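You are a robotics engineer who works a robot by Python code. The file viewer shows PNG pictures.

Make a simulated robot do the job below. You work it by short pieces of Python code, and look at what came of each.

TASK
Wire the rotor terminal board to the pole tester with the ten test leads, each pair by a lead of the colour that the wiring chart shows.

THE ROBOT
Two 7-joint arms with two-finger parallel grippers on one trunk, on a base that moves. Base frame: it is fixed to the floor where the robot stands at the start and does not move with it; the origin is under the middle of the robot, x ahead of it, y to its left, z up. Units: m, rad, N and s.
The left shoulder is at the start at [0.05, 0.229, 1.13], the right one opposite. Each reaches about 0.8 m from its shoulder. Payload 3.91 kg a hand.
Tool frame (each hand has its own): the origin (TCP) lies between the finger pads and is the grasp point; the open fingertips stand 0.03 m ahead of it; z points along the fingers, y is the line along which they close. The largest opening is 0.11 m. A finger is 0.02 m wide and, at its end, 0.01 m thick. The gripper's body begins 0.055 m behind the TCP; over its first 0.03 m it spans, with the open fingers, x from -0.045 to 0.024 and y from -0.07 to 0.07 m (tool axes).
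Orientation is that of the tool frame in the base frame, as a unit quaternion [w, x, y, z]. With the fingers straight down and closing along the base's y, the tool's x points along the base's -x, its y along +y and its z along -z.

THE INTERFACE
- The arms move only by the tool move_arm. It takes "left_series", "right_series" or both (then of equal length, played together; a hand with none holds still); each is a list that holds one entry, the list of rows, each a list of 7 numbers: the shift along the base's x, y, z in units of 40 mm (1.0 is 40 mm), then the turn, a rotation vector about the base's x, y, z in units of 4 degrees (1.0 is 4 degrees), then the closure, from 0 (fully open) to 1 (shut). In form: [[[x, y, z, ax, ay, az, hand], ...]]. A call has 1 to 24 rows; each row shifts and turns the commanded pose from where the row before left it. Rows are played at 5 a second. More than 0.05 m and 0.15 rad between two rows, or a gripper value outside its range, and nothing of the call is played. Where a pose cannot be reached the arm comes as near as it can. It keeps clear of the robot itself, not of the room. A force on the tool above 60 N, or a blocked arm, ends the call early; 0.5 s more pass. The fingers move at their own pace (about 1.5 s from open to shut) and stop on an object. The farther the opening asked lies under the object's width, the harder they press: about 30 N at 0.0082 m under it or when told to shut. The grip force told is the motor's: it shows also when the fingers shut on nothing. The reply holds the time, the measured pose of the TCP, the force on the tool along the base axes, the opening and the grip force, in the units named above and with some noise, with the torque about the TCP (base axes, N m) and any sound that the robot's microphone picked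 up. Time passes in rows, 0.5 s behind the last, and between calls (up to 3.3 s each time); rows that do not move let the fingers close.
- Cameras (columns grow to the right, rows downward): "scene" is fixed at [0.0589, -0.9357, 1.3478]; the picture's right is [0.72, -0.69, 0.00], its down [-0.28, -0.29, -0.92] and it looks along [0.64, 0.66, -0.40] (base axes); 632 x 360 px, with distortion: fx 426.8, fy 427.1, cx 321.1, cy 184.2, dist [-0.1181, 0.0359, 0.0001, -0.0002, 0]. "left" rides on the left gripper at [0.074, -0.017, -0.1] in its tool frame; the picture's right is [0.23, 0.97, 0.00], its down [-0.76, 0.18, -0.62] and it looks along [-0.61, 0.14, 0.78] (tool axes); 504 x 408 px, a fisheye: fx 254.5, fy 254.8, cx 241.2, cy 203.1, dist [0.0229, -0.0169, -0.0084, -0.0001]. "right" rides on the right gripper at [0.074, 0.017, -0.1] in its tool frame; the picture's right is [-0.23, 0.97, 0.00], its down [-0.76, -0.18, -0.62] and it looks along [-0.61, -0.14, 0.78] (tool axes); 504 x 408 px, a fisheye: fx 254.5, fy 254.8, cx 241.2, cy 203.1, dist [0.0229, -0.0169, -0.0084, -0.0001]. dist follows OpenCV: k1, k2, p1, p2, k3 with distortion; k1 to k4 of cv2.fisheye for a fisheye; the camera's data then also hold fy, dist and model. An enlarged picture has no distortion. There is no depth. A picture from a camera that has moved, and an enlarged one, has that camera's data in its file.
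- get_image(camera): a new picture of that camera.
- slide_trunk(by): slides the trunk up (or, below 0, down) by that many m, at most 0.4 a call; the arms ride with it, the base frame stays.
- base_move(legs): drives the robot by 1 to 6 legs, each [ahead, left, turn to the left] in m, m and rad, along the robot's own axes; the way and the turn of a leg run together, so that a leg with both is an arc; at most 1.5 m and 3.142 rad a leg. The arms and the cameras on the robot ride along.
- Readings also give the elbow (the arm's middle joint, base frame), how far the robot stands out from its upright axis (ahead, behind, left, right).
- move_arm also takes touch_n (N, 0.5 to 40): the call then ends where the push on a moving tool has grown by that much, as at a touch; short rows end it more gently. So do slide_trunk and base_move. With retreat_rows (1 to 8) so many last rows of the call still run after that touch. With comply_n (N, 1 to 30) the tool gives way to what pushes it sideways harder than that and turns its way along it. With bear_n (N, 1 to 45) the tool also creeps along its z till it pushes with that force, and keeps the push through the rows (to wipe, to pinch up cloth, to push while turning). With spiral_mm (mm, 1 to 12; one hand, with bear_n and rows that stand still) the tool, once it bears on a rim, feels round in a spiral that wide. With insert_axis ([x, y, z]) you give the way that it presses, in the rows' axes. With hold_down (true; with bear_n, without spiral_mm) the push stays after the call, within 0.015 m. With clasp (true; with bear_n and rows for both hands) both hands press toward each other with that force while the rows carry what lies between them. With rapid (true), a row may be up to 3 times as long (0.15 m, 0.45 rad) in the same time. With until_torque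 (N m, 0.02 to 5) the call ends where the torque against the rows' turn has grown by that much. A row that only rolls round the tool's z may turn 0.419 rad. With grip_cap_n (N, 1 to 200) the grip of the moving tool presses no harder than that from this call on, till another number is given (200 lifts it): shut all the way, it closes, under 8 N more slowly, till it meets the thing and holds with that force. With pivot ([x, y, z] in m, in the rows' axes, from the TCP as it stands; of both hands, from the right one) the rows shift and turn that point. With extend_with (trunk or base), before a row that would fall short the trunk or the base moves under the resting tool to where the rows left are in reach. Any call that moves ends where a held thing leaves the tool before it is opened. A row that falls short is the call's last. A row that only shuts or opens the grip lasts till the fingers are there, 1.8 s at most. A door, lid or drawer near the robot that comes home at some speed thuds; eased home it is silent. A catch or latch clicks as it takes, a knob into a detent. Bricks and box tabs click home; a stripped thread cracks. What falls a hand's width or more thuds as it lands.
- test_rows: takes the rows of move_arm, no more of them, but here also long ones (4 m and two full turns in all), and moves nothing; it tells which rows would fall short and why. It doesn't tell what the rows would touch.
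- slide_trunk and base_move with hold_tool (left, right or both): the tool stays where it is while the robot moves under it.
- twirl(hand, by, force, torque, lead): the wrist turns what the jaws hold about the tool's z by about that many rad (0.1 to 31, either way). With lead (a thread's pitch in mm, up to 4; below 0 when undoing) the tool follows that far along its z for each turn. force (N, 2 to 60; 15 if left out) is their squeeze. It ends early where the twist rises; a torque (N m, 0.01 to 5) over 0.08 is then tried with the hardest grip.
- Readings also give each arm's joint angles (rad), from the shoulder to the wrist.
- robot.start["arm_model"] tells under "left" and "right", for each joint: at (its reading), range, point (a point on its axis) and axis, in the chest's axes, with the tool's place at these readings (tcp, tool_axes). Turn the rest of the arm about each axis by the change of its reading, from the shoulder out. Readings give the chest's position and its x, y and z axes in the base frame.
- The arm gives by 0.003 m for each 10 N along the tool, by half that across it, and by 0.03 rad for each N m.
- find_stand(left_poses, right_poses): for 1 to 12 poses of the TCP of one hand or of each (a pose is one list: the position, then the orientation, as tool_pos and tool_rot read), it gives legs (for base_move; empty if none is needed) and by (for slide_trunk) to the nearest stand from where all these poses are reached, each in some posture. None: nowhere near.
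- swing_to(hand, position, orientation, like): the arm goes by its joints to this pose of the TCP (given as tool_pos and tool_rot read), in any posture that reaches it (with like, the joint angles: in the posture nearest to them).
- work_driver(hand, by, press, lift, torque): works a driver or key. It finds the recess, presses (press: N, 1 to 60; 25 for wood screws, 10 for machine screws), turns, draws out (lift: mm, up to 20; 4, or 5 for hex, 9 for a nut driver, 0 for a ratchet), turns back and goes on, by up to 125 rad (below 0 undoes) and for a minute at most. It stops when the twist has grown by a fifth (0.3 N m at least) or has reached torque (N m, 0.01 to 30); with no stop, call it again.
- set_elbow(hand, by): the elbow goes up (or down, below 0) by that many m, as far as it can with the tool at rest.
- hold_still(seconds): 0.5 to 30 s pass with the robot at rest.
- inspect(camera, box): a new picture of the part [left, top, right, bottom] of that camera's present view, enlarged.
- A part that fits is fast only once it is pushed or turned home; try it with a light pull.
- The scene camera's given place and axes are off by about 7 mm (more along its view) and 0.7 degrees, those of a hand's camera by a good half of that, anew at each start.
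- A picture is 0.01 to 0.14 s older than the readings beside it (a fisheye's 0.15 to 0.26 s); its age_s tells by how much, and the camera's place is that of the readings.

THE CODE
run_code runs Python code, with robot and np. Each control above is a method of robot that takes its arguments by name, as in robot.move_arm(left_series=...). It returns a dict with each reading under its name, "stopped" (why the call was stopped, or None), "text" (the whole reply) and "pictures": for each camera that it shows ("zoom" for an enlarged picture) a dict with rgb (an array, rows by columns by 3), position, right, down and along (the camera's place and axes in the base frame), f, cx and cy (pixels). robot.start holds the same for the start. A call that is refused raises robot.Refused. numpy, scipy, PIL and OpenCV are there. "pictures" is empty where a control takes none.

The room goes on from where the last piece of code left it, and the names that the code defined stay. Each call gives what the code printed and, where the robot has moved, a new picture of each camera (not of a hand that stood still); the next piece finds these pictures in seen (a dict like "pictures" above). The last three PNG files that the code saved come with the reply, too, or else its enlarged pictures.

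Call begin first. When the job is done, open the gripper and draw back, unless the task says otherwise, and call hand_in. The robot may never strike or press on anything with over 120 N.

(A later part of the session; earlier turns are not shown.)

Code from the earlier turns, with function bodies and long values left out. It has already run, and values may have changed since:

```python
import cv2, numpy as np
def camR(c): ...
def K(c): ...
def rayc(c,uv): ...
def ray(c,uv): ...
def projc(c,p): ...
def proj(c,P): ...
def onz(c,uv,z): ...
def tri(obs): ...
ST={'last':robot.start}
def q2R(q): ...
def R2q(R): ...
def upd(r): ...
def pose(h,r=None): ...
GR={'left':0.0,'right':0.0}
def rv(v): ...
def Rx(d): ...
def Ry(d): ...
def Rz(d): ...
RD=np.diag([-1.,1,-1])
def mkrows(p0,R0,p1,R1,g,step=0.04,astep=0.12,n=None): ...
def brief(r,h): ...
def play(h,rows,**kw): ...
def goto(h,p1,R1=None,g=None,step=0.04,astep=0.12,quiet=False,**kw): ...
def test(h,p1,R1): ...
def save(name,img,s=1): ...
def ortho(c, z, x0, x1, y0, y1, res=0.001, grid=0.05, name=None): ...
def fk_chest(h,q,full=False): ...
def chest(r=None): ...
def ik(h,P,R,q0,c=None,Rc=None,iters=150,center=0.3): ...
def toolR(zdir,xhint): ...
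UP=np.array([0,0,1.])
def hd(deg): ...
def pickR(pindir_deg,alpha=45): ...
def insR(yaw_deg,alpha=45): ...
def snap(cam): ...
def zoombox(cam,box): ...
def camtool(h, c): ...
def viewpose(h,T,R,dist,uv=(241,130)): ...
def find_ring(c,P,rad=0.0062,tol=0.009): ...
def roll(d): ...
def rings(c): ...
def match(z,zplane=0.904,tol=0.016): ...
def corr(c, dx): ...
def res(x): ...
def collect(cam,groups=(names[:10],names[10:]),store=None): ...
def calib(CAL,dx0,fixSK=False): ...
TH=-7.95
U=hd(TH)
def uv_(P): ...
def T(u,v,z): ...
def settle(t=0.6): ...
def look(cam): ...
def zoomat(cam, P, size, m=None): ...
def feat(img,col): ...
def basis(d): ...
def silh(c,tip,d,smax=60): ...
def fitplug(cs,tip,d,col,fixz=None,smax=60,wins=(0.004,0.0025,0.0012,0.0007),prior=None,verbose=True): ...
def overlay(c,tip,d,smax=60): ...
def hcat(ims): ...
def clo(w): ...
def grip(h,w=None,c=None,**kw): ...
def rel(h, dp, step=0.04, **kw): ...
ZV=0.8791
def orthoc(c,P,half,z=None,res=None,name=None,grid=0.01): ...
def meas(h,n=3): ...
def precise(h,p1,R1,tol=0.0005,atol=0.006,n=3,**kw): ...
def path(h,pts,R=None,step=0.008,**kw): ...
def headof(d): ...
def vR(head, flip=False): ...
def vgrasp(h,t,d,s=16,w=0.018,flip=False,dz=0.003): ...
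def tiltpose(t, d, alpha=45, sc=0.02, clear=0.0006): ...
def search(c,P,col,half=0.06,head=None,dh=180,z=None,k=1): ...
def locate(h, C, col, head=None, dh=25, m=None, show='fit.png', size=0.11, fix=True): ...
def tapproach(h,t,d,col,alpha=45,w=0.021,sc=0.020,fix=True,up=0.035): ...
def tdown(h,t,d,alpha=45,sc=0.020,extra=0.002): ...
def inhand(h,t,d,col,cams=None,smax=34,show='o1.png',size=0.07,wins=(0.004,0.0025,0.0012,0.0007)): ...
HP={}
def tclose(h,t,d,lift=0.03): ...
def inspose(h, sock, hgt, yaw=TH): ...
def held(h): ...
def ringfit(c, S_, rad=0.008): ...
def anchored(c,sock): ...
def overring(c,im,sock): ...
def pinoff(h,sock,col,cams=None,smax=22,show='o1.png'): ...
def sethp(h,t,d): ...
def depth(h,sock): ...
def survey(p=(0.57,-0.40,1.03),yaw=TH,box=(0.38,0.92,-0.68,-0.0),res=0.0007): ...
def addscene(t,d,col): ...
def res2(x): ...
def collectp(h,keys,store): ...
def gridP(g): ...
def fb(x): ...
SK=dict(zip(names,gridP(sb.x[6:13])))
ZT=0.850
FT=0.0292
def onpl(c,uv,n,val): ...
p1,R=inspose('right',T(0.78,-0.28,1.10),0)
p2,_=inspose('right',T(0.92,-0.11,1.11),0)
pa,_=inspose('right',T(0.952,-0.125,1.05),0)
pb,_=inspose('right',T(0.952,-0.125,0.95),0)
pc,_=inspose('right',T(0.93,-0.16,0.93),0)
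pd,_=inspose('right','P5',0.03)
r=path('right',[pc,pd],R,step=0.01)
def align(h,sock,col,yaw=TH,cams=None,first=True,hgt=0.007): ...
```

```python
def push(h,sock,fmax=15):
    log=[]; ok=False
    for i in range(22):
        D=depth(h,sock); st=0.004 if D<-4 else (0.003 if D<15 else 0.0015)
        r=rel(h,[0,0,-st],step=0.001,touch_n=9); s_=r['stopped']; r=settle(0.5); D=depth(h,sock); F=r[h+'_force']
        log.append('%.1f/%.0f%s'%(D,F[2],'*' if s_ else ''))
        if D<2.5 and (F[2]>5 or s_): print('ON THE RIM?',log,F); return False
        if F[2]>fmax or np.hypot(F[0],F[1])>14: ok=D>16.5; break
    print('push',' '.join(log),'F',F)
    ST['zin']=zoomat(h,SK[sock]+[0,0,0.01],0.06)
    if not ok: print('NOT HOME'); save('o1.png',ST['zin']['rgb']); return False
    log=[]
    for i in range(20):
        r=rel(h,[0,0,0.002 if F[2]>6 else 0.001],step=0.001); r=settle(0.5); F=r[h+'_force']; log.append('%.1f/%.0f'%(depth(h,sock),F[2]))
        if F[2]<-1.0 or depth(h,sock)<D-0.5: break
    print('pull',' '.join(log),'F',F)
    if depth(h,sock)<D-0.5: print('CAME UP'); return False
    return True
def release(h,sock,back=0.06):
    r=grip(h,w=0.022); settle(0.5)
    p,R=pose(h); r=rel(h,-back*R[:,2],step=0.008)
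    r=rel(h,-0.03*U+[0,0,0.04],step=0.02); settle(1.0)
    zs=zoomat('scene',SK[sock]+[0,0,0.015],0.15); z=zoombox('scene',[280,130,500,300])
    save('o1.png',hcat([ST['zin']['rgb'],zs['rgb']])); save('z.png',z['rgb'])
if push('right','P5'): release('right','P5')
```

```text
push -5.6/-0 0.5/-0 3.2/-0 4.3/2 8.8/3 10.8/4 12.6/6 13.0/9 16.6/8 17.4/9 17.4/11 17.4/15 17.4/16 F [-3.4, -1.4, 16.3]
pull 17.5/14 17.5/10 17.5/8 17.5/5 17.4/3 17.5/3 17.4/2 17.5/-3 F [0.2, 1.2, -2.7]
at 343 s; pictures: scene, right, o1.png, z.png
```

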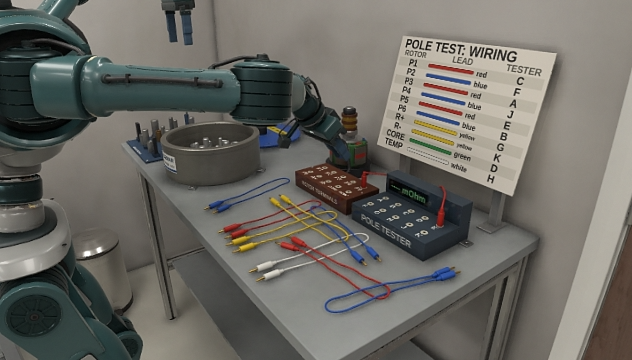

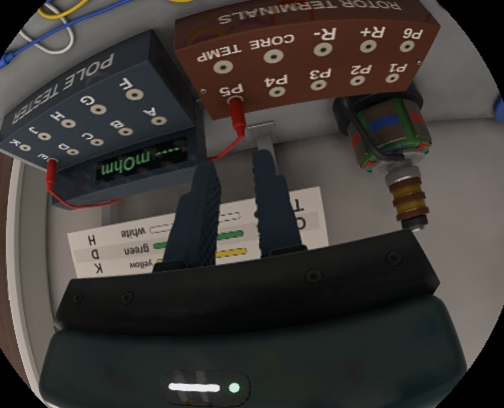

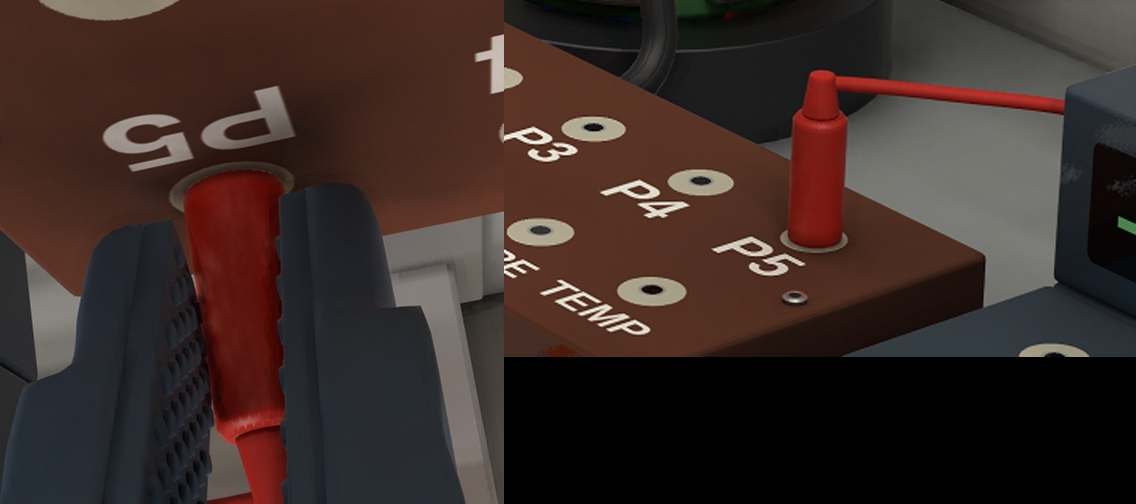

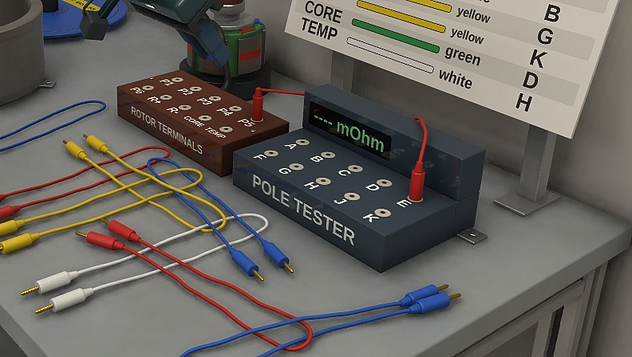

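```python
def safe_goto(h,p,R,**kw):
    tx=test(h,p,R)
    if not tx.startswith('every'): raise RuntimeError(tx)
    return goto(h,p,R,**kw)
p,R=pose('right')
r=safe_goto('right',[0.60,-0.52,1.0],Rz(TH)@RD,g=clo(0.10)); settle()
m=look('right'); z=zoomat('right',[0.59,-0.56,0.853],0.30,m); ortho(z,0.853,0.42,0.78,-0.68,-0.40,res=0.0004,grid=0.02,name='o1.png');
```

```text
right t 345.0 pos [ 0.5985 -0.5191  1.0016] z [ 0.004  0.002 -1.   ] y [0.138 0.99  0.002] F [0.5, -0.7, -0.2] w 0.1 gf 0.0 stop None
at 346 s; pictures: scene, right, o1.png
```

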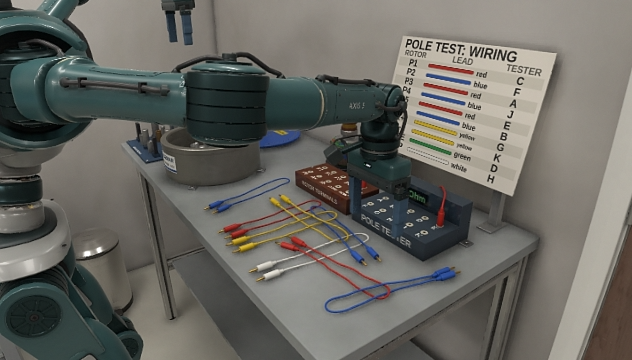

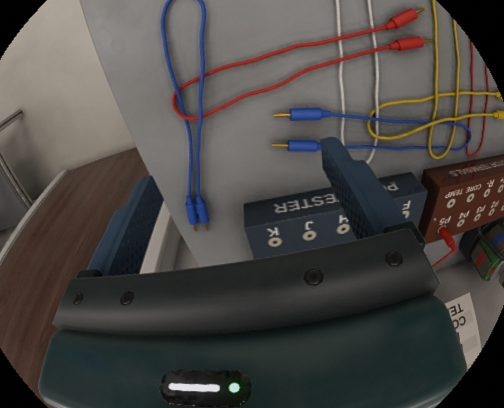

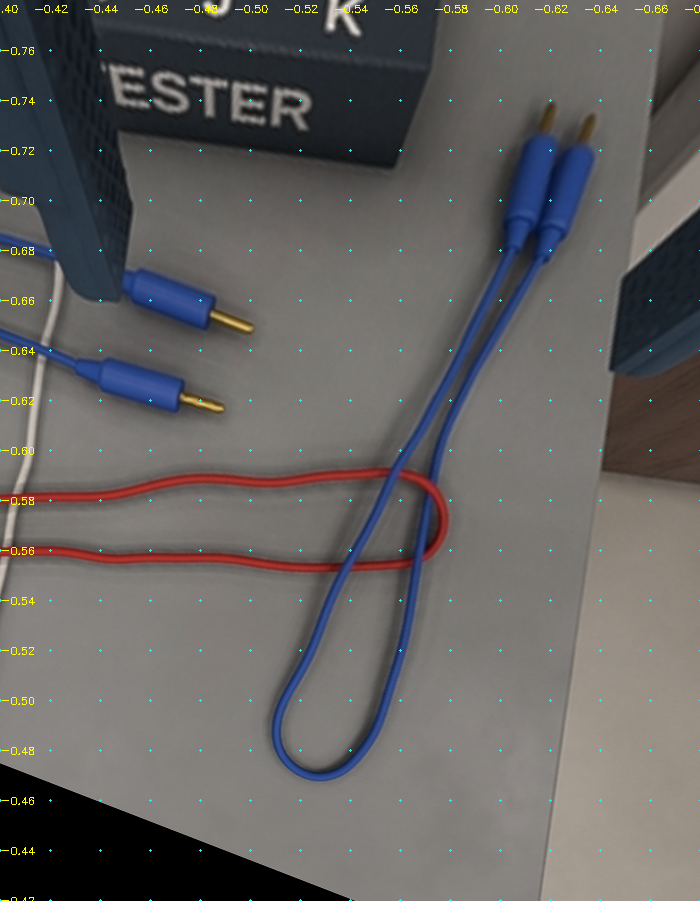

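```python
def pinch(h,xy,head,w=0.014,zc=0.0,flip=False):
    R=vR(head,flip); GR[h]=clo(w); c=np.array([xy[0],xy[1],ZV+zc])
    p,_=pose(h)
    safe_goto(h,np.r_[c[:2],max(0.93,min(p[2],0.97))],R,quiet=True); goto(h,c+[0,0,0.02],R,quiet=True,step=0.02)
    p1,_=precise(h,c+[0,0,0.012],R,tol=0.0012,atol=0.012,n=2)
    r=rel(h,[0,0,c[2]-p1[2]-0.0005],step=0.002,touch_n=4); brief(r,h)
    r=grip(h,c=1.0); r=settle(); print('width',r[h+'_gripper_width'])
    return r[h+'_gripper_width']
w=pinch('right',(0.528,-0.5625),171)
if w>0.001:
    r=rel('right',[0.01,0.005,0.13],step=0.008); settle(); z=zoombox('scene',[280,160,480,330])
```

```text
precise 1 err mm [ 0.2 -1.4 -1.9] deg 0.13
right t 352.9 pos [ 0.5278 -0.5631  0.8792] z [-0.002  0.    -1.   ] y [ 0.157  0.988 -0.   ] F [0.0, -0.1, -0.6] w 0.0133 gf 0.0 stop None
width 0.0022
at 359 s; pictures: scene, right, 629_zoom.png
```

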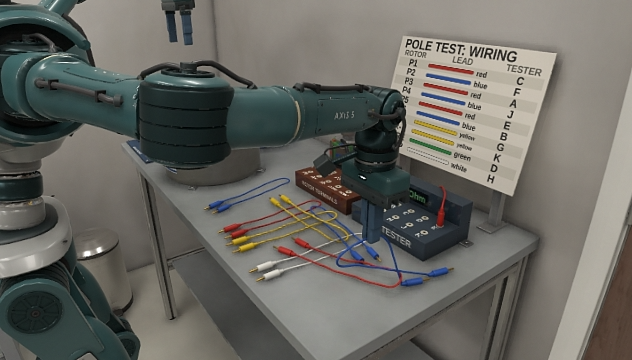

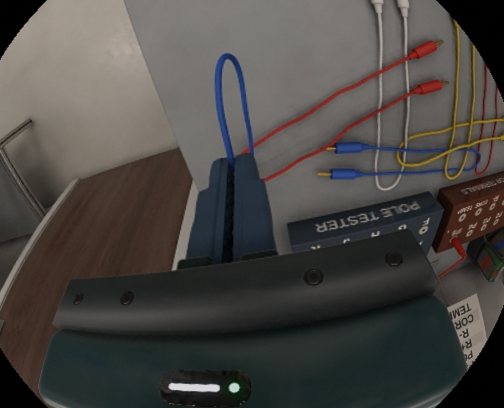

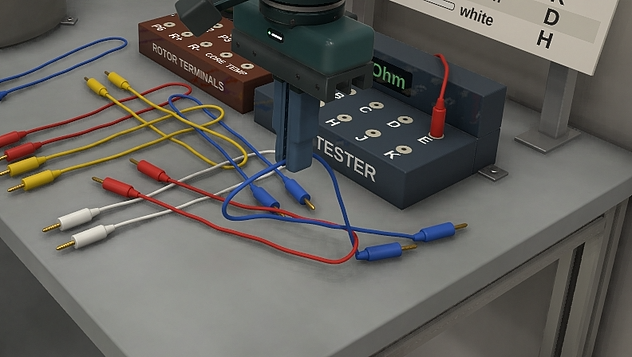

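```python
r=rel('right',[0.03,0.0,0.11],step=0.008); settle(1.5); brief(r,'right'); z=zoombox('scene',[280,150,480,330])
```

```text
right t 361.9 pos [ 0.5689 -0.5585  1.118 ] z [-0.004  0.    -1.   ] y [ 0.157  0.988 -0.   ] F [-0.2, -0.6, -0.6] w 0.0021 gf 30.1 stop None
at 364 s; pictures: scene, right, 633_zoom.png
```

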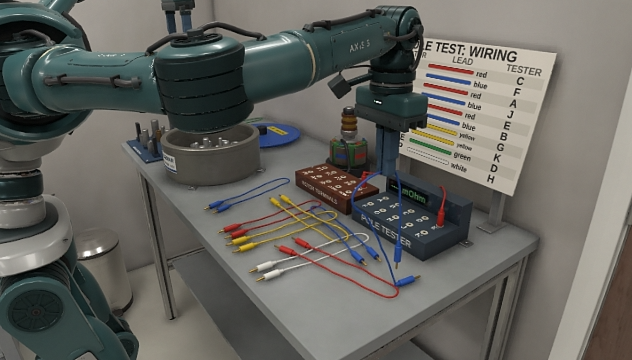

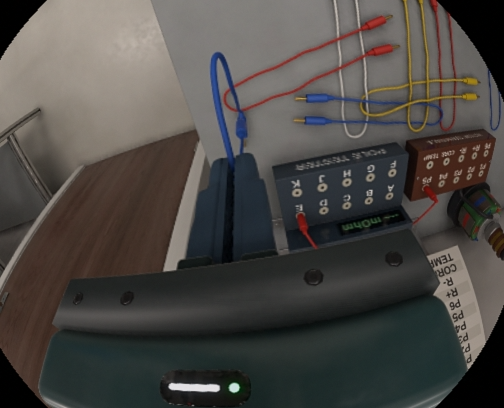

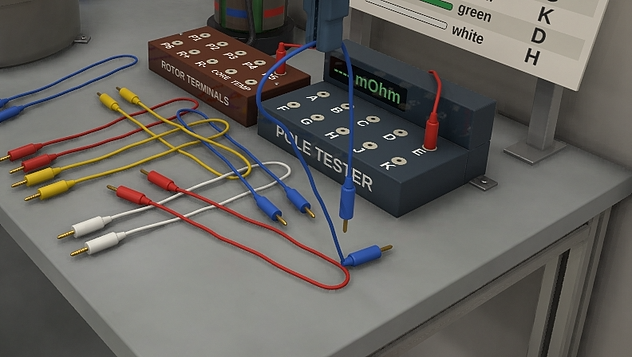

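```python
r=safe_goto('right',[0.495,-0.52,1.118],vR(85),step=0.008,astep=0.06); settle(2.0)
ms=look('scene'); z=zoombox('scene',[260,150,460,330])
```

```text
right t 369.8 pos [ 0.492  -0.5202  1.1172] z [ 0.001 -0.004 -1.   ] y [ 0.997 -0.081  0.002] F [-0.6, 0.2, 0.4] w 0.0022 gf 30.3 stop None
at 372 s; pictures: scene, right, 640_zoom.png
```

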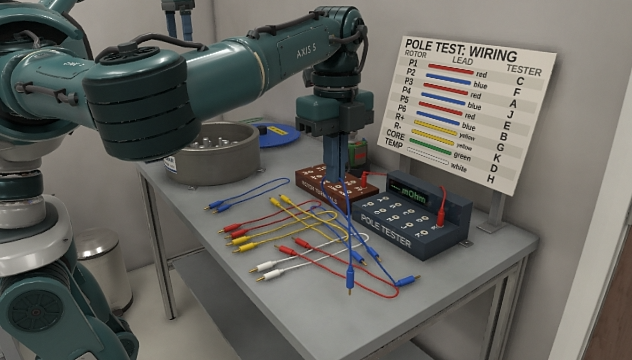

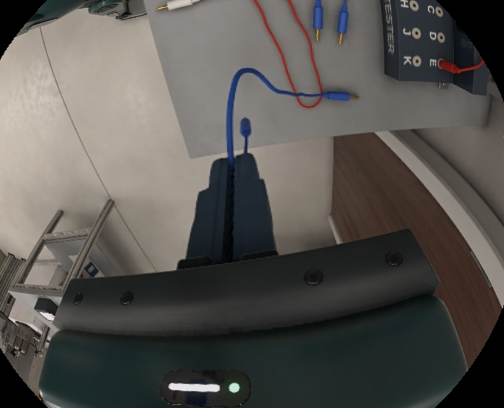

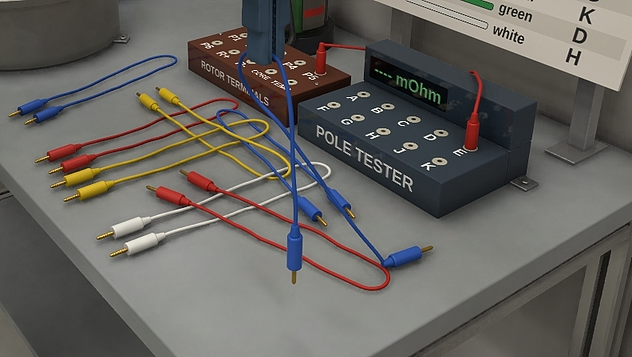

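```python
m=look('right'); P,e=tri([(ms,(349,295)),(m,(246,120))]); print(P,e)
def laypts(p,tipP,dirn,hend=0.02,slack=0.0,n=6,shift=0.0):
    # fingertip arc about the touch-down point of a hanging plug
    tipP=np.array(tipP); L=p[2]-FT-tipP[2]; z0=p[2]-(tipP[2]-ZT); pts=[np.r_[p[:2],z0+0.002]]
    a1=np.arccos(hend/L)
    for i in range(1,n+1):
        a=a1*i/n; pts.append(np.r_[p[:2]+hd(dirn)[:2]*((L-slack)*np.sin(a)+shift*i/n),ZT+FT+L*np.cos(a)])
    return pts
pts=laypts(pose('right')[0],P,87,slack=0.045); print(np.array(pts))
r=path('right',pts[:5]); settle(); z=zoombox('scene',[240,150,440,330])
```

```text
[ 0.4888 -0.5608  0.8942] [[1.0, -0.2], [-1.2, -0.5]]
[[ 0.4921 -0.5202  1.075 ]
 [ 0.494  -0.4842  1.0672]
 [ 0.4958 -0.4504  1.0503]
 [ 0.4973 -0.4207  1.0231]
 [ 0.4986 -0.3969  0.9874]
 [ 0.4994 -0.3805  0.9453]
 [ 0.4998 -0.3724  0.8992]]
at 379 s; pictures: scene, right, 646_zoom.png
```

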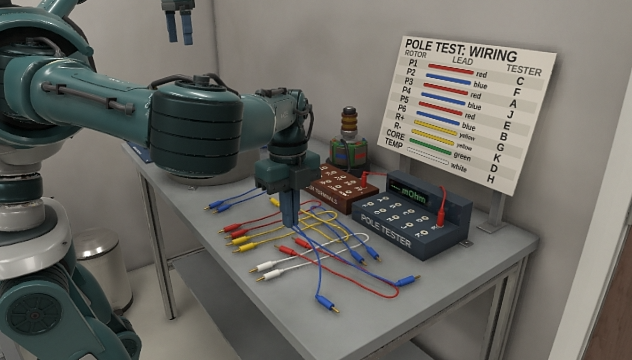

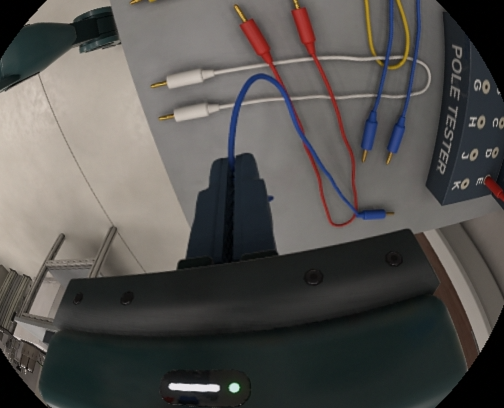

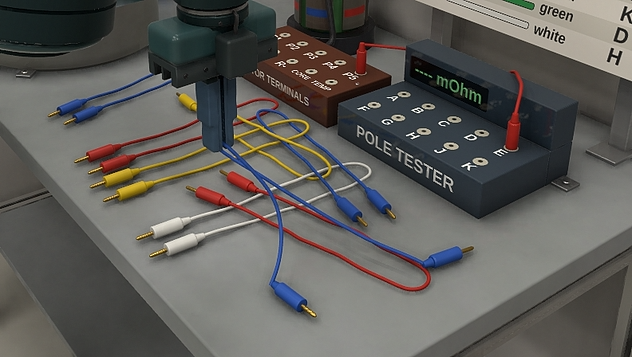

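```python
r=path('right',[[0.505,-0.388,0.94],[0.512,-0.385,0.897]]); settle()
r=grip('right',w=0.016); r=rel('right',[0,0,0.08],step=0.02)
r=safe_goto('right',[0.58,-0.50,1.0],Rz(TH)@RD,g=clo(0.10)); settle(2)
m=look('right'); ortho(m,0.854,0.38,0.80,-0.68,-0.2,res=0.0006,name='o1.png');
```

```text
right t 388.9 pos [ 0.5799 -0.5007  0.9997] z [ 0.     0.006 -1.   ] y [0.136 0.991 0.006] F [-0.4, -0.2, 0.3] w 0.1006 gf 0.0 stop None
at 391 s; pictures: scene, right, o1.png
```

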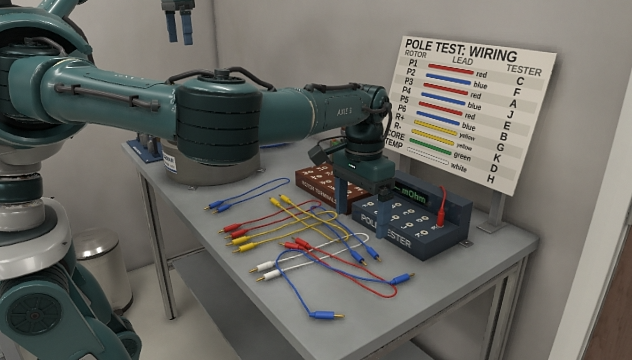

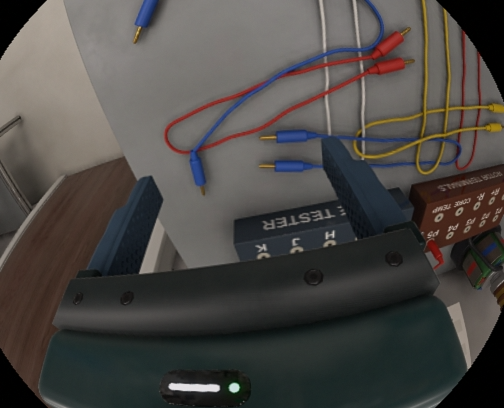

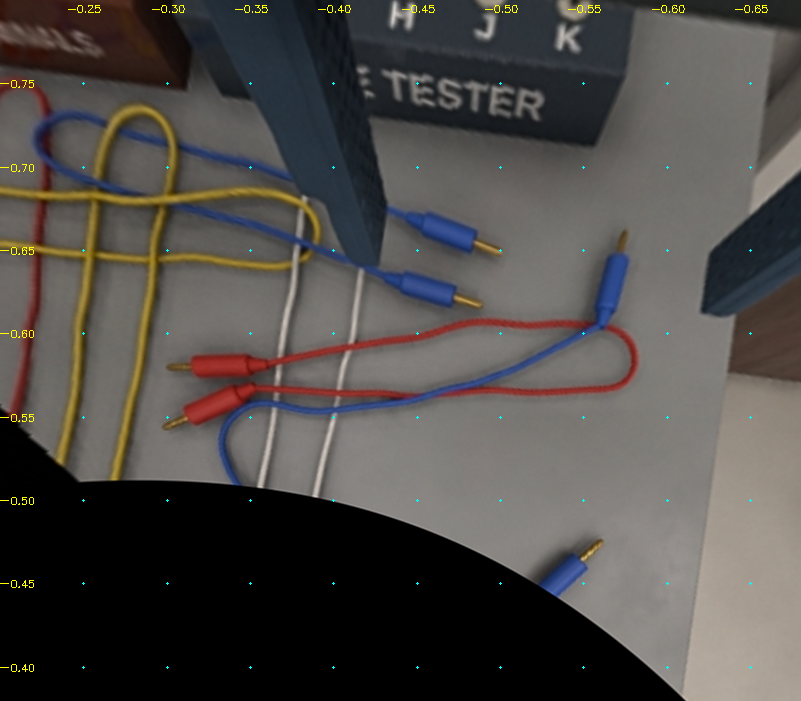

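```python
t,d=locate('right',[0.63,-0.568],'blue',-14,m=m)
p,R=tiltpose(t,d)
goto('right',[0.58,-0.53,1.0],vR(-100),g=clo(0.03),quiet=True)
safe_goto('right',[p[0],p[1],0.98],vR(-30),quiet=True)
print(test('right',p+[0,0,0.07],R))
t,d=tapproach('right',t,d,'blue')
r=tdown('right',t,d)
zs=zoomat('scene',t-0.034*d,0.14); zh=zoomat('right',t-0.03*d,0.08)
save('o1.png',hcat([zs['rgb'],zh['rgb']]))
```

```text
score 1.20 fit tip [ 0.6614 -0.5738  0.8562] d [ 0.9669 -0.2551 -0.0111] head -14.8 n [144] med err mm 0.11
every row is in reach
right t 400.0 pos [ 0.6125 -0.5581  0.9129] z [ 0.685 -0.178 -0.706] y [-0.25  -0.968  0.002] F [0.1, -0.5, -0.2] w 0.03 gf 0.2 stop None
q [1.066, 1.26, -1.609, 1.58, 0.578, -0.468, -2.026]
score 1.16 fit tip [ 0.661  -0.5742  0.8566] d [ 0.967  -0.2547 -0.0008] head -14.8 n [150] med err mm 0.08
precise 1 err mm [ 0.5 -0.2 -0.8] deg 0.43
stop dz mm 0.3 F [0.7, 0.3, -0.5]
at 407 s; pictures: scene, right, fit.png, o1.png
```

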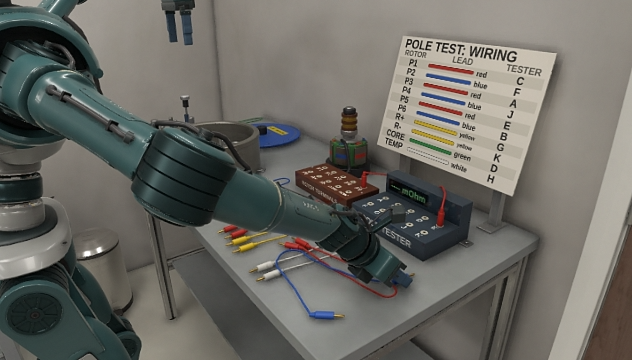

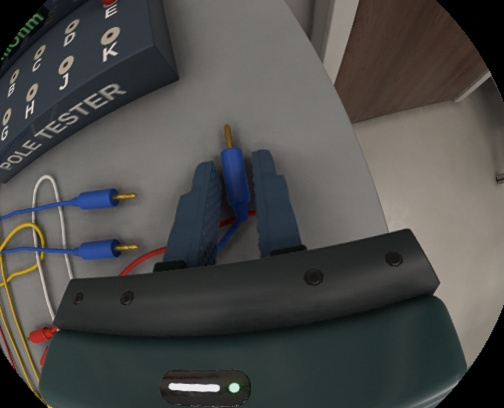

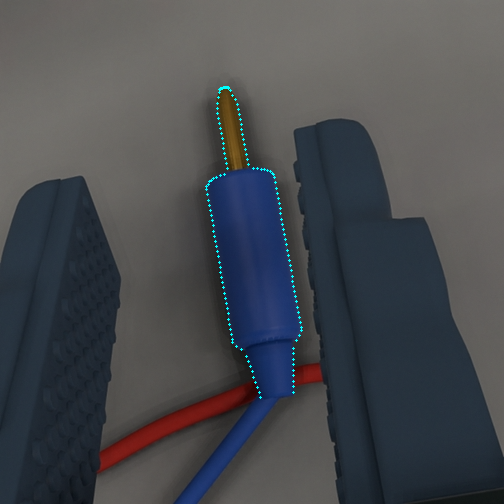

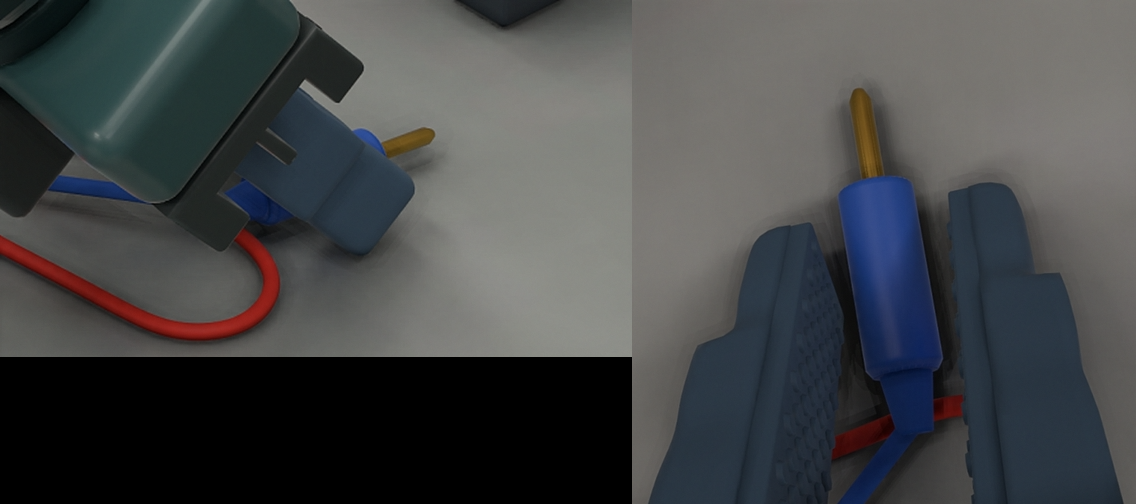

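```python
t,d=tclose('right',t,d,lift=0.04)
p0,R0=pose('right')
r=safe_goto('right',[0.62,-0.52,1.0],R0,step=0.015,quiet=True)
r=safe_goto('right',[0.63,-0.47,1.01],R0@roll(90),step=0.015,astep=0.1,quiet=True); print(r['right_joint angles'])
p,R=inspose('right','F',0.03)
r=safe_goto('right',[0.66,-0.40,1.01],R,step=0.015,astep=0.1,quiet=True); print(r['right_joint angles'])
r=safe_goto('right',p,R,step=0.012); settle()
z=zoombox('scene',[240,140,460,330])
```

```text
right t 407.8 pos [ 0.6116 -0.5626  0.878 ] z [ 0.685 -0.178 -0.706] y [-0.25  -0.968  0.002] F [0.0, 0.0, -0.1] w 0.0115 gf 30.1 stop None
right t 410.1 pos [ 0.6118 -0.5626  0.9182] z [ 0.685 -0.178 -0.706] y [-0.25  -0.968  0.002] F [0.2, -0.5, -0.2] w 0.0115 gf 30.4 stop None
expected in tool [0.0212 0.     0.051 ] [0.711  0.     0.7031]
[1.066, 1.239, -1.321, 1.883, 0.675, -0.894, -0.52]
[0.864, 1.021, -1.037, 1.873, 0.616, -1.042, 0.913]
right t 421.1 pos [ 0.749  -0.3627  0.9776] z [ 0.707 -0.1   -0.7  ] y [ 0.138  0.99  -0.003] F [-0.8, -0.1, 0.2] w 0.0115 gf 29.4 stop None
at 422 s; pictures: scene, right, 694_zoom.png
```

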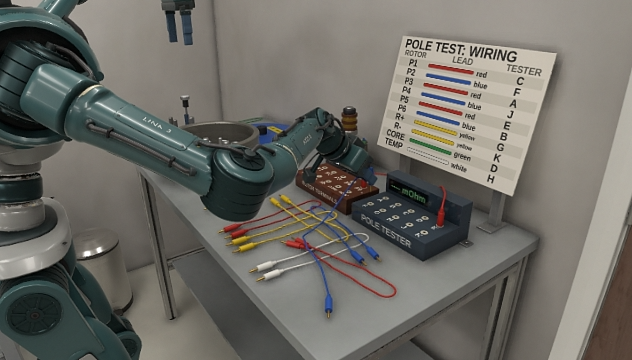

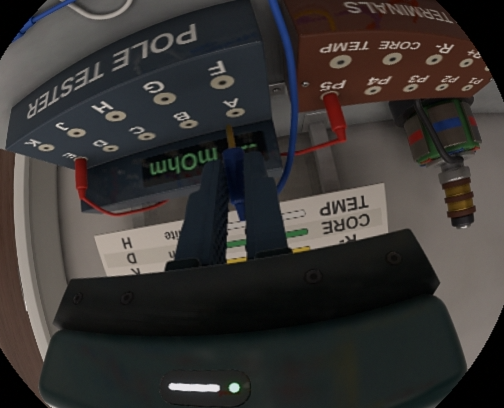

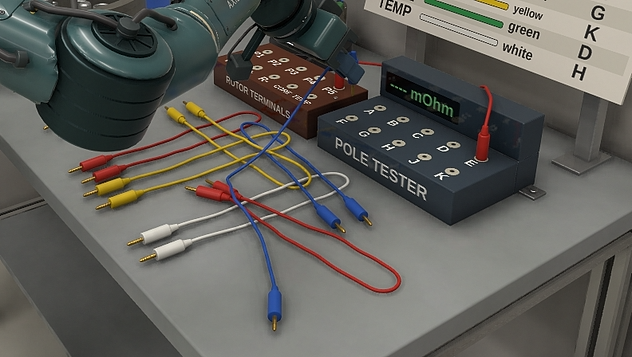

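```python
print('elbow',ST['last']['right_elbow'])
e=align('right','F','blue')
import shutil; shutil.copy('o1.png','al.png')
if e is not None and e<0.0008 and push('right','F'): release('right','F')
```

```text
elbow [0.3467, -0.4769, 1.1166]
fit tip [ 0.7708 -0.3673  0.9283] d [ 0.0353 -0.0068 -0.9994] head -10.9 n [75, 70] med err mm 0.20
in hand (array([ 0.0193, -0.0016,  0.0505]), array([0.6881, 0.    , 0.7256])) change mm [-1.9 -1.6 -0.5]
pin-sock mm [ 1.2  -0.46  6.29] lean [0.3 0.1] anch [[0.2, 0.2, 0.3], [0.0, -0.0, -0.0]]
pin-sock mm [-0.33 -0.6   6.35] lean [0.3 0.3] anch [[0.2, -0.9, 0.8], [-0.1, 0.1, -0.0]]
pin-sock mm [-0.26  0.78  6.19] lean [0.4 0.1] anch [[-0.7, -0.9, -0.9], [0.0, -0.0, 0.0]]
pin-sock mm [ 0.39 -0.03  6.23] lean [0.4 0.2] anch [[-0.0, -0.9, 0.4], [-0.0, 0.1, 0.0]]
push -1.5/1 0.3/0 4.0/0 5.4/2 8.4/2 12.7/4 12.3/6 13.6/8 18.8/8 17.7/8 17.7/10 17.7/14 17.7/16 F [-3.9, -1.7, 15.5]
pull 17.7/13 17.8/10 17.8/8 17.8/5 17.6/6 17.7/3 17.7/1 18.5/-5 F [-0.4, 0.0, -4.6]
at 461 s; pictures: scene, right, al.png, o1.png, z.png
```

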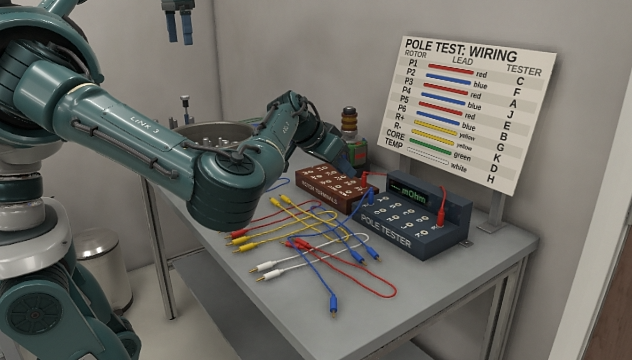

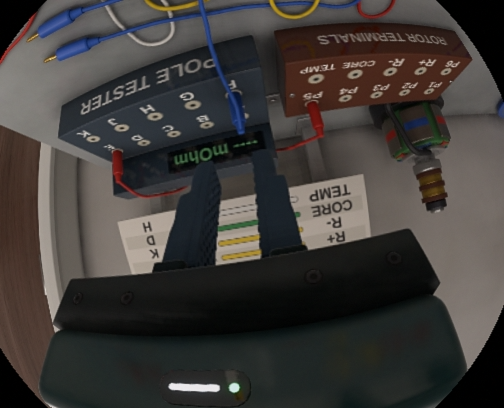

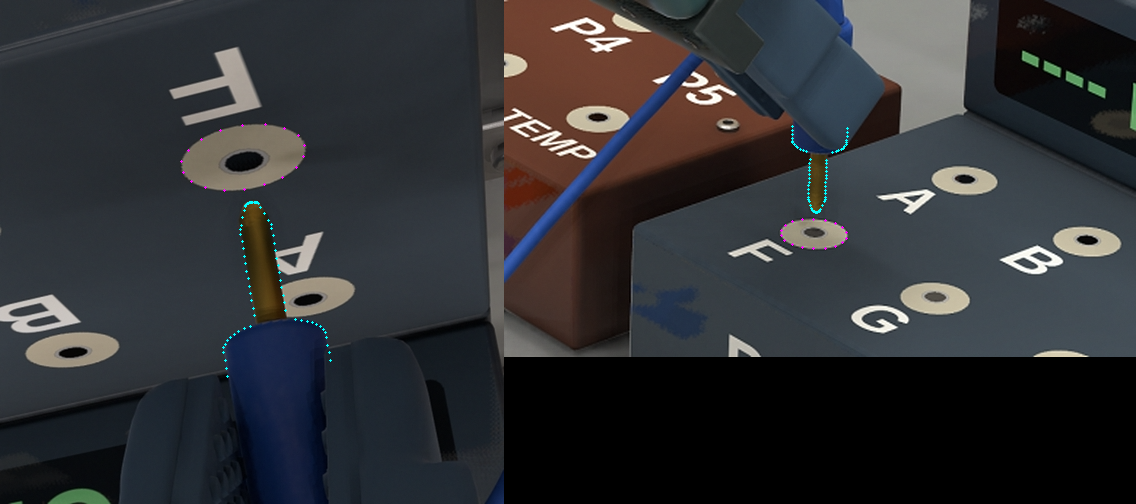

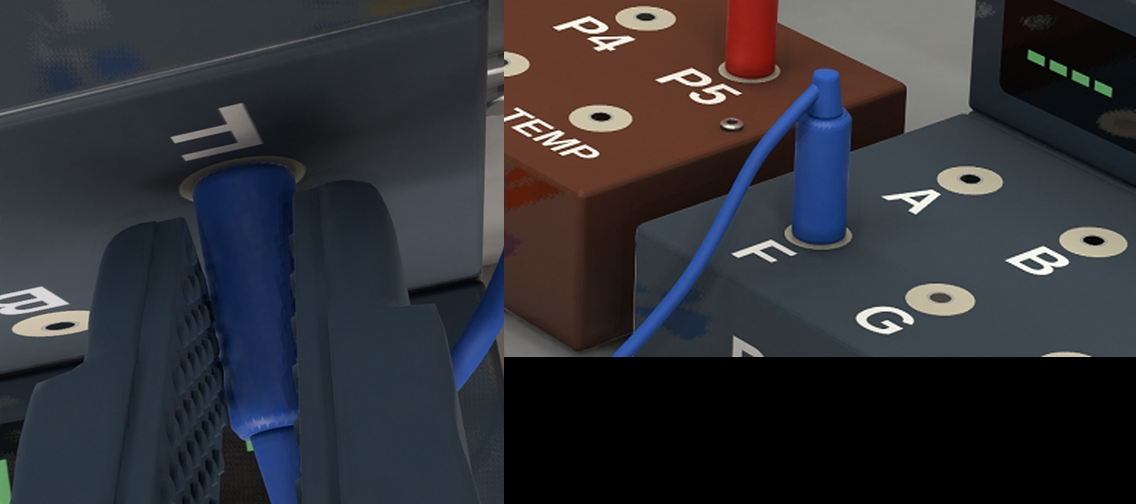

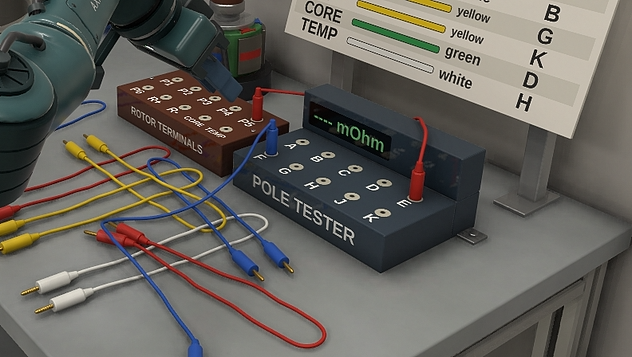

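```python
def push(h,sock,fmax=15):
    log=[]; ok=False
    for i in range(24):
        D=depth(h,sock); st=0.004 if D<-4 else (0.003 if D<15 else 0.0015)
        r=rel(h,[0,0,-st],step=0.001,touch_n=9); s_=r['stopped']; r=settle(0.5); D=depth(h,sock); F=r[h+'_force']
        log.append('%.1f/%.0f%s'%(D,F[2],'*' if s_ else ''))
        if D<2.5 and (F[2]>5 or s_): print('ON THE RIM?',log,F); return False
        if F[2]>fmax or np.hypot(F[0],F[1])>14: ok=D>16.5; break
    print('push',' '.join(log),'F',F)
    ST['zin']=zoomat(h,SK[sock]+[0,0,0.01],0.06)
    if not ok: print('NOT HOME'); save('o1.png',ST['zin']['rgb']); return False
    log=[]
    for i in range(24):
        r=rel(h,[0,0,0.002 if F[2]>7 else (0.001 if F[2]>3 else 0.0005)],step=0.001); r=settle(0.5); F=r[h+'_force']; log.append('%.1f/%.0f'%(depth(h,sock),F[2]))
        if F[2]<0.0 or depth(h,sock)<D-0.7: break
    print('pull',' '.join(log),'F',F)
    if depth(h,sock)<D-0.7: print('CAME UP?'); return False
    return True
def seated(sock,col,cam='scene',size=0.15,m=None):
    z=anchored_safe(zoomat(cam,SK[sock]+[0,0,0.02],size,m),sock)
    S_=SK[sock]
    pr=lambda t,d: np.r_[(t[:2]-S_[:2])/0.0003,d[:2]/0.02]
    t,d=fitplug([z],S_-[0,0,0.0175],-UP,col,wins=(0.002,0.001,0.0007),prior=pr,verbose=False)
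    print(sock,col,'depth mm %.1f'%((S_[2]-t[2])*1000),'lean',(d[:2]*57.3).round(1)); return overlay(z,t,d)
def anchored_safe(c,sock): return c
r=upd(robot.set_elbow(hand='right',by=0.08)); print(r['right_elbow'],r['right_joint angles'])
for s_,c_ in (('E','red'),('P5','red'),('F','blue')): seated(s_,c_)
r=safe_goto('right',[0.50,-0.50,0.98],vR(-150),g=clo(0.06)); settle(); print(r['right_joint angles'])
t,d=locate('right',[0.46,-0.505],'blue',-145,dh=40)
```

```text
[0.3252, -0.5261, 1.2104] [1.333, 0.93, -1.602, 1.813, 0.677, -0.986, 1.178]
E red depth mm 17.9 lean [-0.7 -0.4]
P5 red depth mm 18.2 lean [-2.  -1.3]
F blue depth mm 17.7 lean [-0.4 -0.4]
right t 464.6 pos [ 0.5005 -0.4991  0.9823] z [ 0.005  0.003 -1.   ] y [-0.499  0.867  0.   ] F [0.0, -0.4, 0.2] w 0.0597 gf 0.0 stop None
[1.419, 1.33, -1.665, 1.77, 1.491, -1.337, -0.211]
score 1.15 fit tip [ 0.4603 -0.551   0.8566] d [-0.7102 -0.704   0.0001] head -135.2 n [151] med err mm 0.11
at 465 s; pictures: scene, right, fit.png
```

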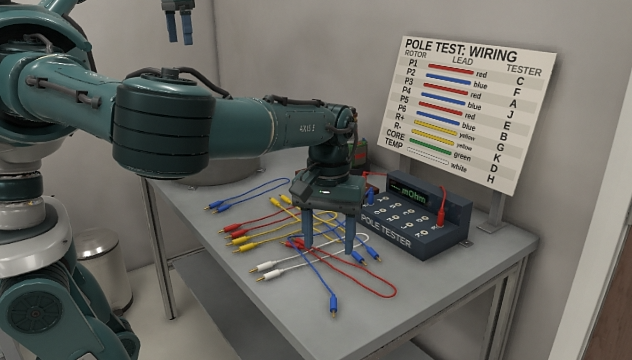

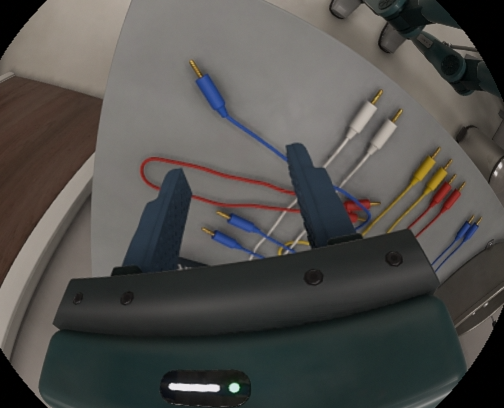

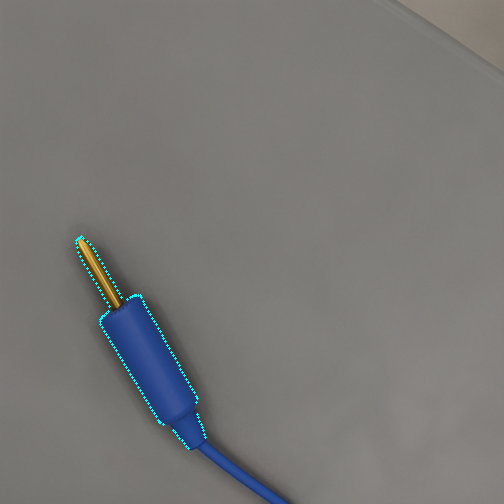

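```python
p,R=tiltpose(t,d); tx=test('right',p+[0,0,0.07],R); print(tx)
if tx.startswith('every'):
    t,d=tapproach('right',t,d,'blue')
    r=tdown('right',t,d)
    t,d=tclose('right',t,d,lift=0.04)
    zh=zoomat('right',t-0.03*d,0.08); save('o1.png',overlay(zh,t,d))
```

```text
every row is in reach
right t 469.2 pos [ 0.498  -0.5152  0.9118] z [-0.497 -0.499 -0.71 ] y [-0.705  0.709 -0.004] F [-0.5, 0.3, -0.2] w 0.0297 gf 0.1 stop None
q [1.407, 0.827, -1.995, 1.37, 1.312, -1.759, -0.3]
score 1.17 fit tip [ 0.4604 -0.5511  0.8566] d [-0.7095 -0.7047 -0.0002] head -135.2 n [152] med err mm 0.05
precise 1 err mm [-0.7  0.3  0.2] deg 0.40
stop dz mm 1.1 F [-0.4, -0.3, 0.4]
right t 477.2 pos [ 0.4989 -0.5141  0.8788] z [-0.498 -0.496 -0.711] y [-0.703  0.711 -0.004] F [0.5, 0.0, -0.8] w 0.0118 gf 29.8 stop None
right t 479.5 pos [ 0.4986 -0.5143  0.918 ] z [-0.498 -0.496 -0.711] y [-0.703  0.711 -0.004] F [0.5, 0.0, 0.6] w 0.0118 gf 29.7 stop None
expected in tool [0.0224 0.     0.0534] [0.711  0.     0.7032]
at 480 s; pictures: scene, right, fit.png, o1.png
```

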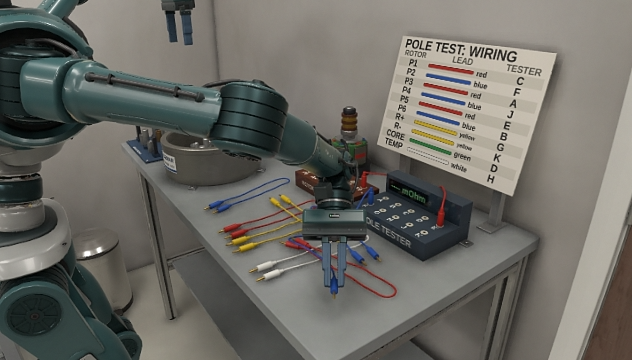

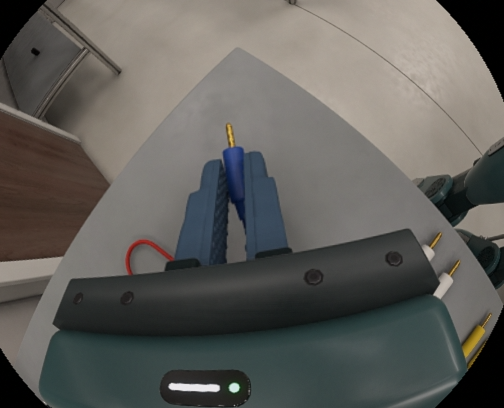

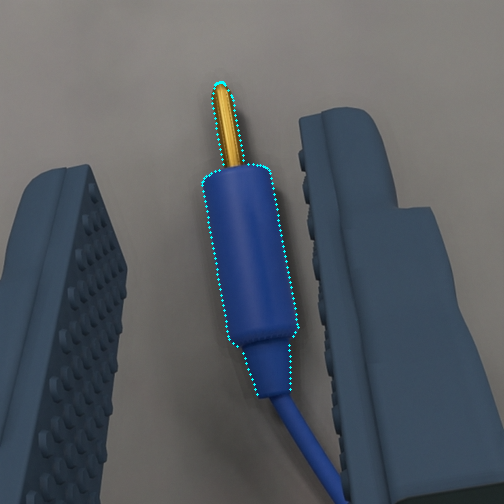

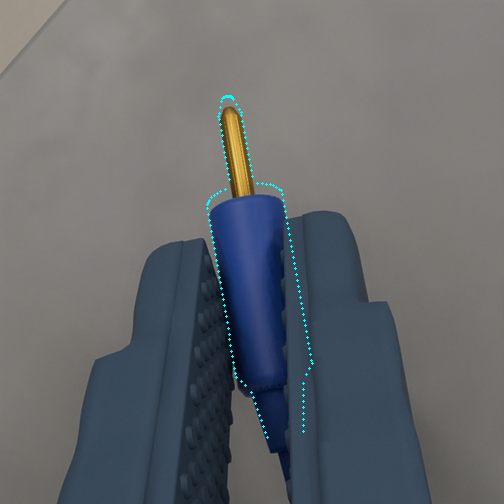

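```python
def carry(h,wps,yaw=TH,step=0.012):
    for w in wps:
        y=w[3] if len(w)>3 else yaw
        p,R=inspose(h,T(*w[:3]),0,y); r=safe_goto(h,p,R,step=step,astep=0.1,quiet=True)
        if r['stopped']: raise RuntimeError(r['stopped'])
    r=settle(); brief(r,h); print(r[h+'_joint angles'],r[h+'_elbow'])
p0,R0=pose('right'); safe_goto('right',p0+[0.03,0.01,0.08],R0,step=0.015,quiet=True)
carry('right',[(0.66,-0.40,1.05),(0.80,-0.38,1.18),(0.915,-0.22,1.22)])
z=zoombox('scene',[280,40,500,290])
```

```text
right t 493.7 pos [ 0.853  -0.3433  1.2692] z [ 0.706 -0.102 -0.701] y [ 0.141  0.99  -0.001] F [0.4, 0.6, -0.1] w 0.0118 gf 30.6 stop None
[1.827, 0.372, -1.548, 0.817, 1.304, -1.108, 0.506] [0.4354, -0.398, 1.3274]
at 494 s; pictures: scene, right, 821_zoom.png
```

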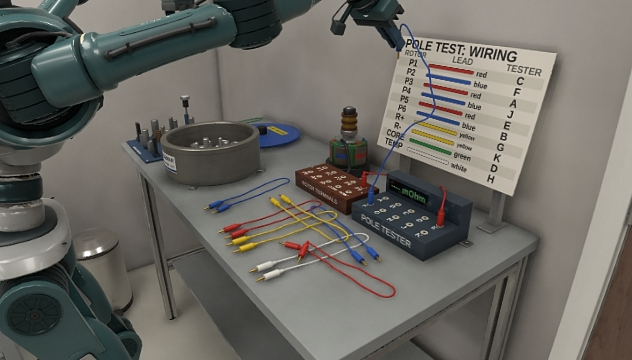

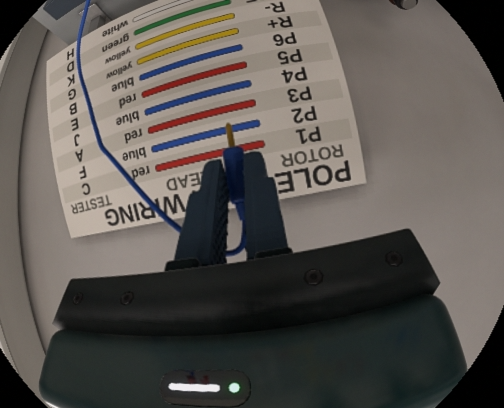

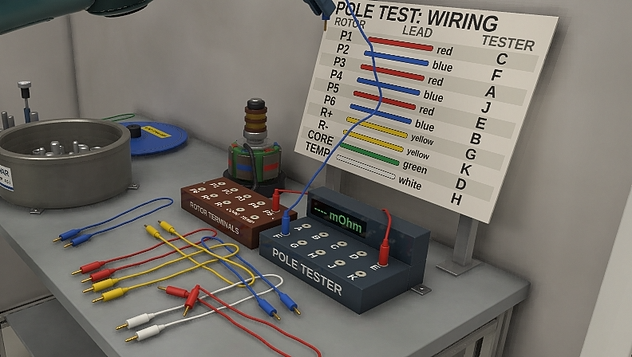

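```python
carry('right',[(0.92,-0.19,1.08),(0.92,-0.17,0.97)])
z=zoombox('scene',[300,110,480,250])
```

```text
right t 501.6 pos [ 0.8652 -0.2909  1.0225] z [ 0.702 -0.097 -0.705] y [ 0.135  0.991 -0.002] F [0.1, 0.6, -0.4] w 0.0118 gf 30.2 stop None
[1.464, 0.283, -1.724, 0.834, 1.037, -0.749, 0.855] [0.4561, -0.3742, 1.2159]
at 502 s; pictures: scene, right, 828_zoom.png
```

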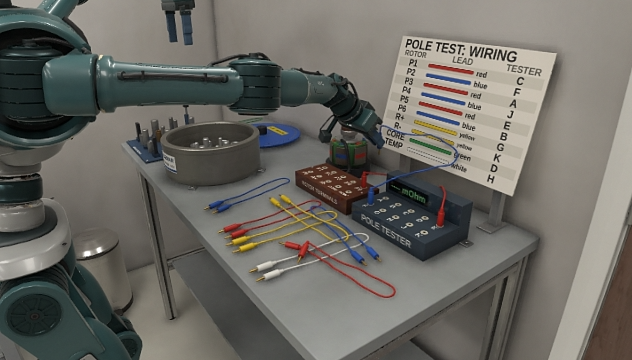

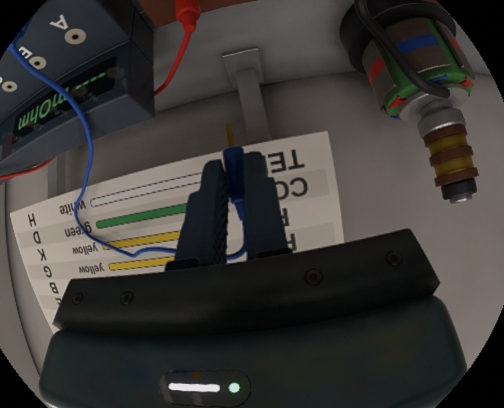

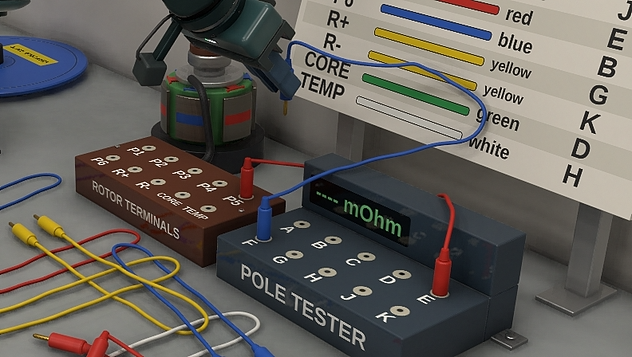

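```python
carry('right',[(0.912,-0.12,0.935),(0.90,-0.075,0.925),(0.8665,-0.0475,0.925)])
z=zoombox('scene',[300,110,480,250])
```

```text
right t 506.4 pos [ 0.8277 -0.1636  0.9774] z [ 0.704 -0.108 -0.702] y [ 0.148  0.989 -0.003] F [0.4, 0.8, -0.1] w 0.0118 gf 29.6 stop None
[1.41, 0.106, -1.806, 0.955, 0.794, -0.874, 1.271] [0.4656, -0.3178, 1.1966]
at 506 s; pictures: scene, right, 837_zoom.png
```

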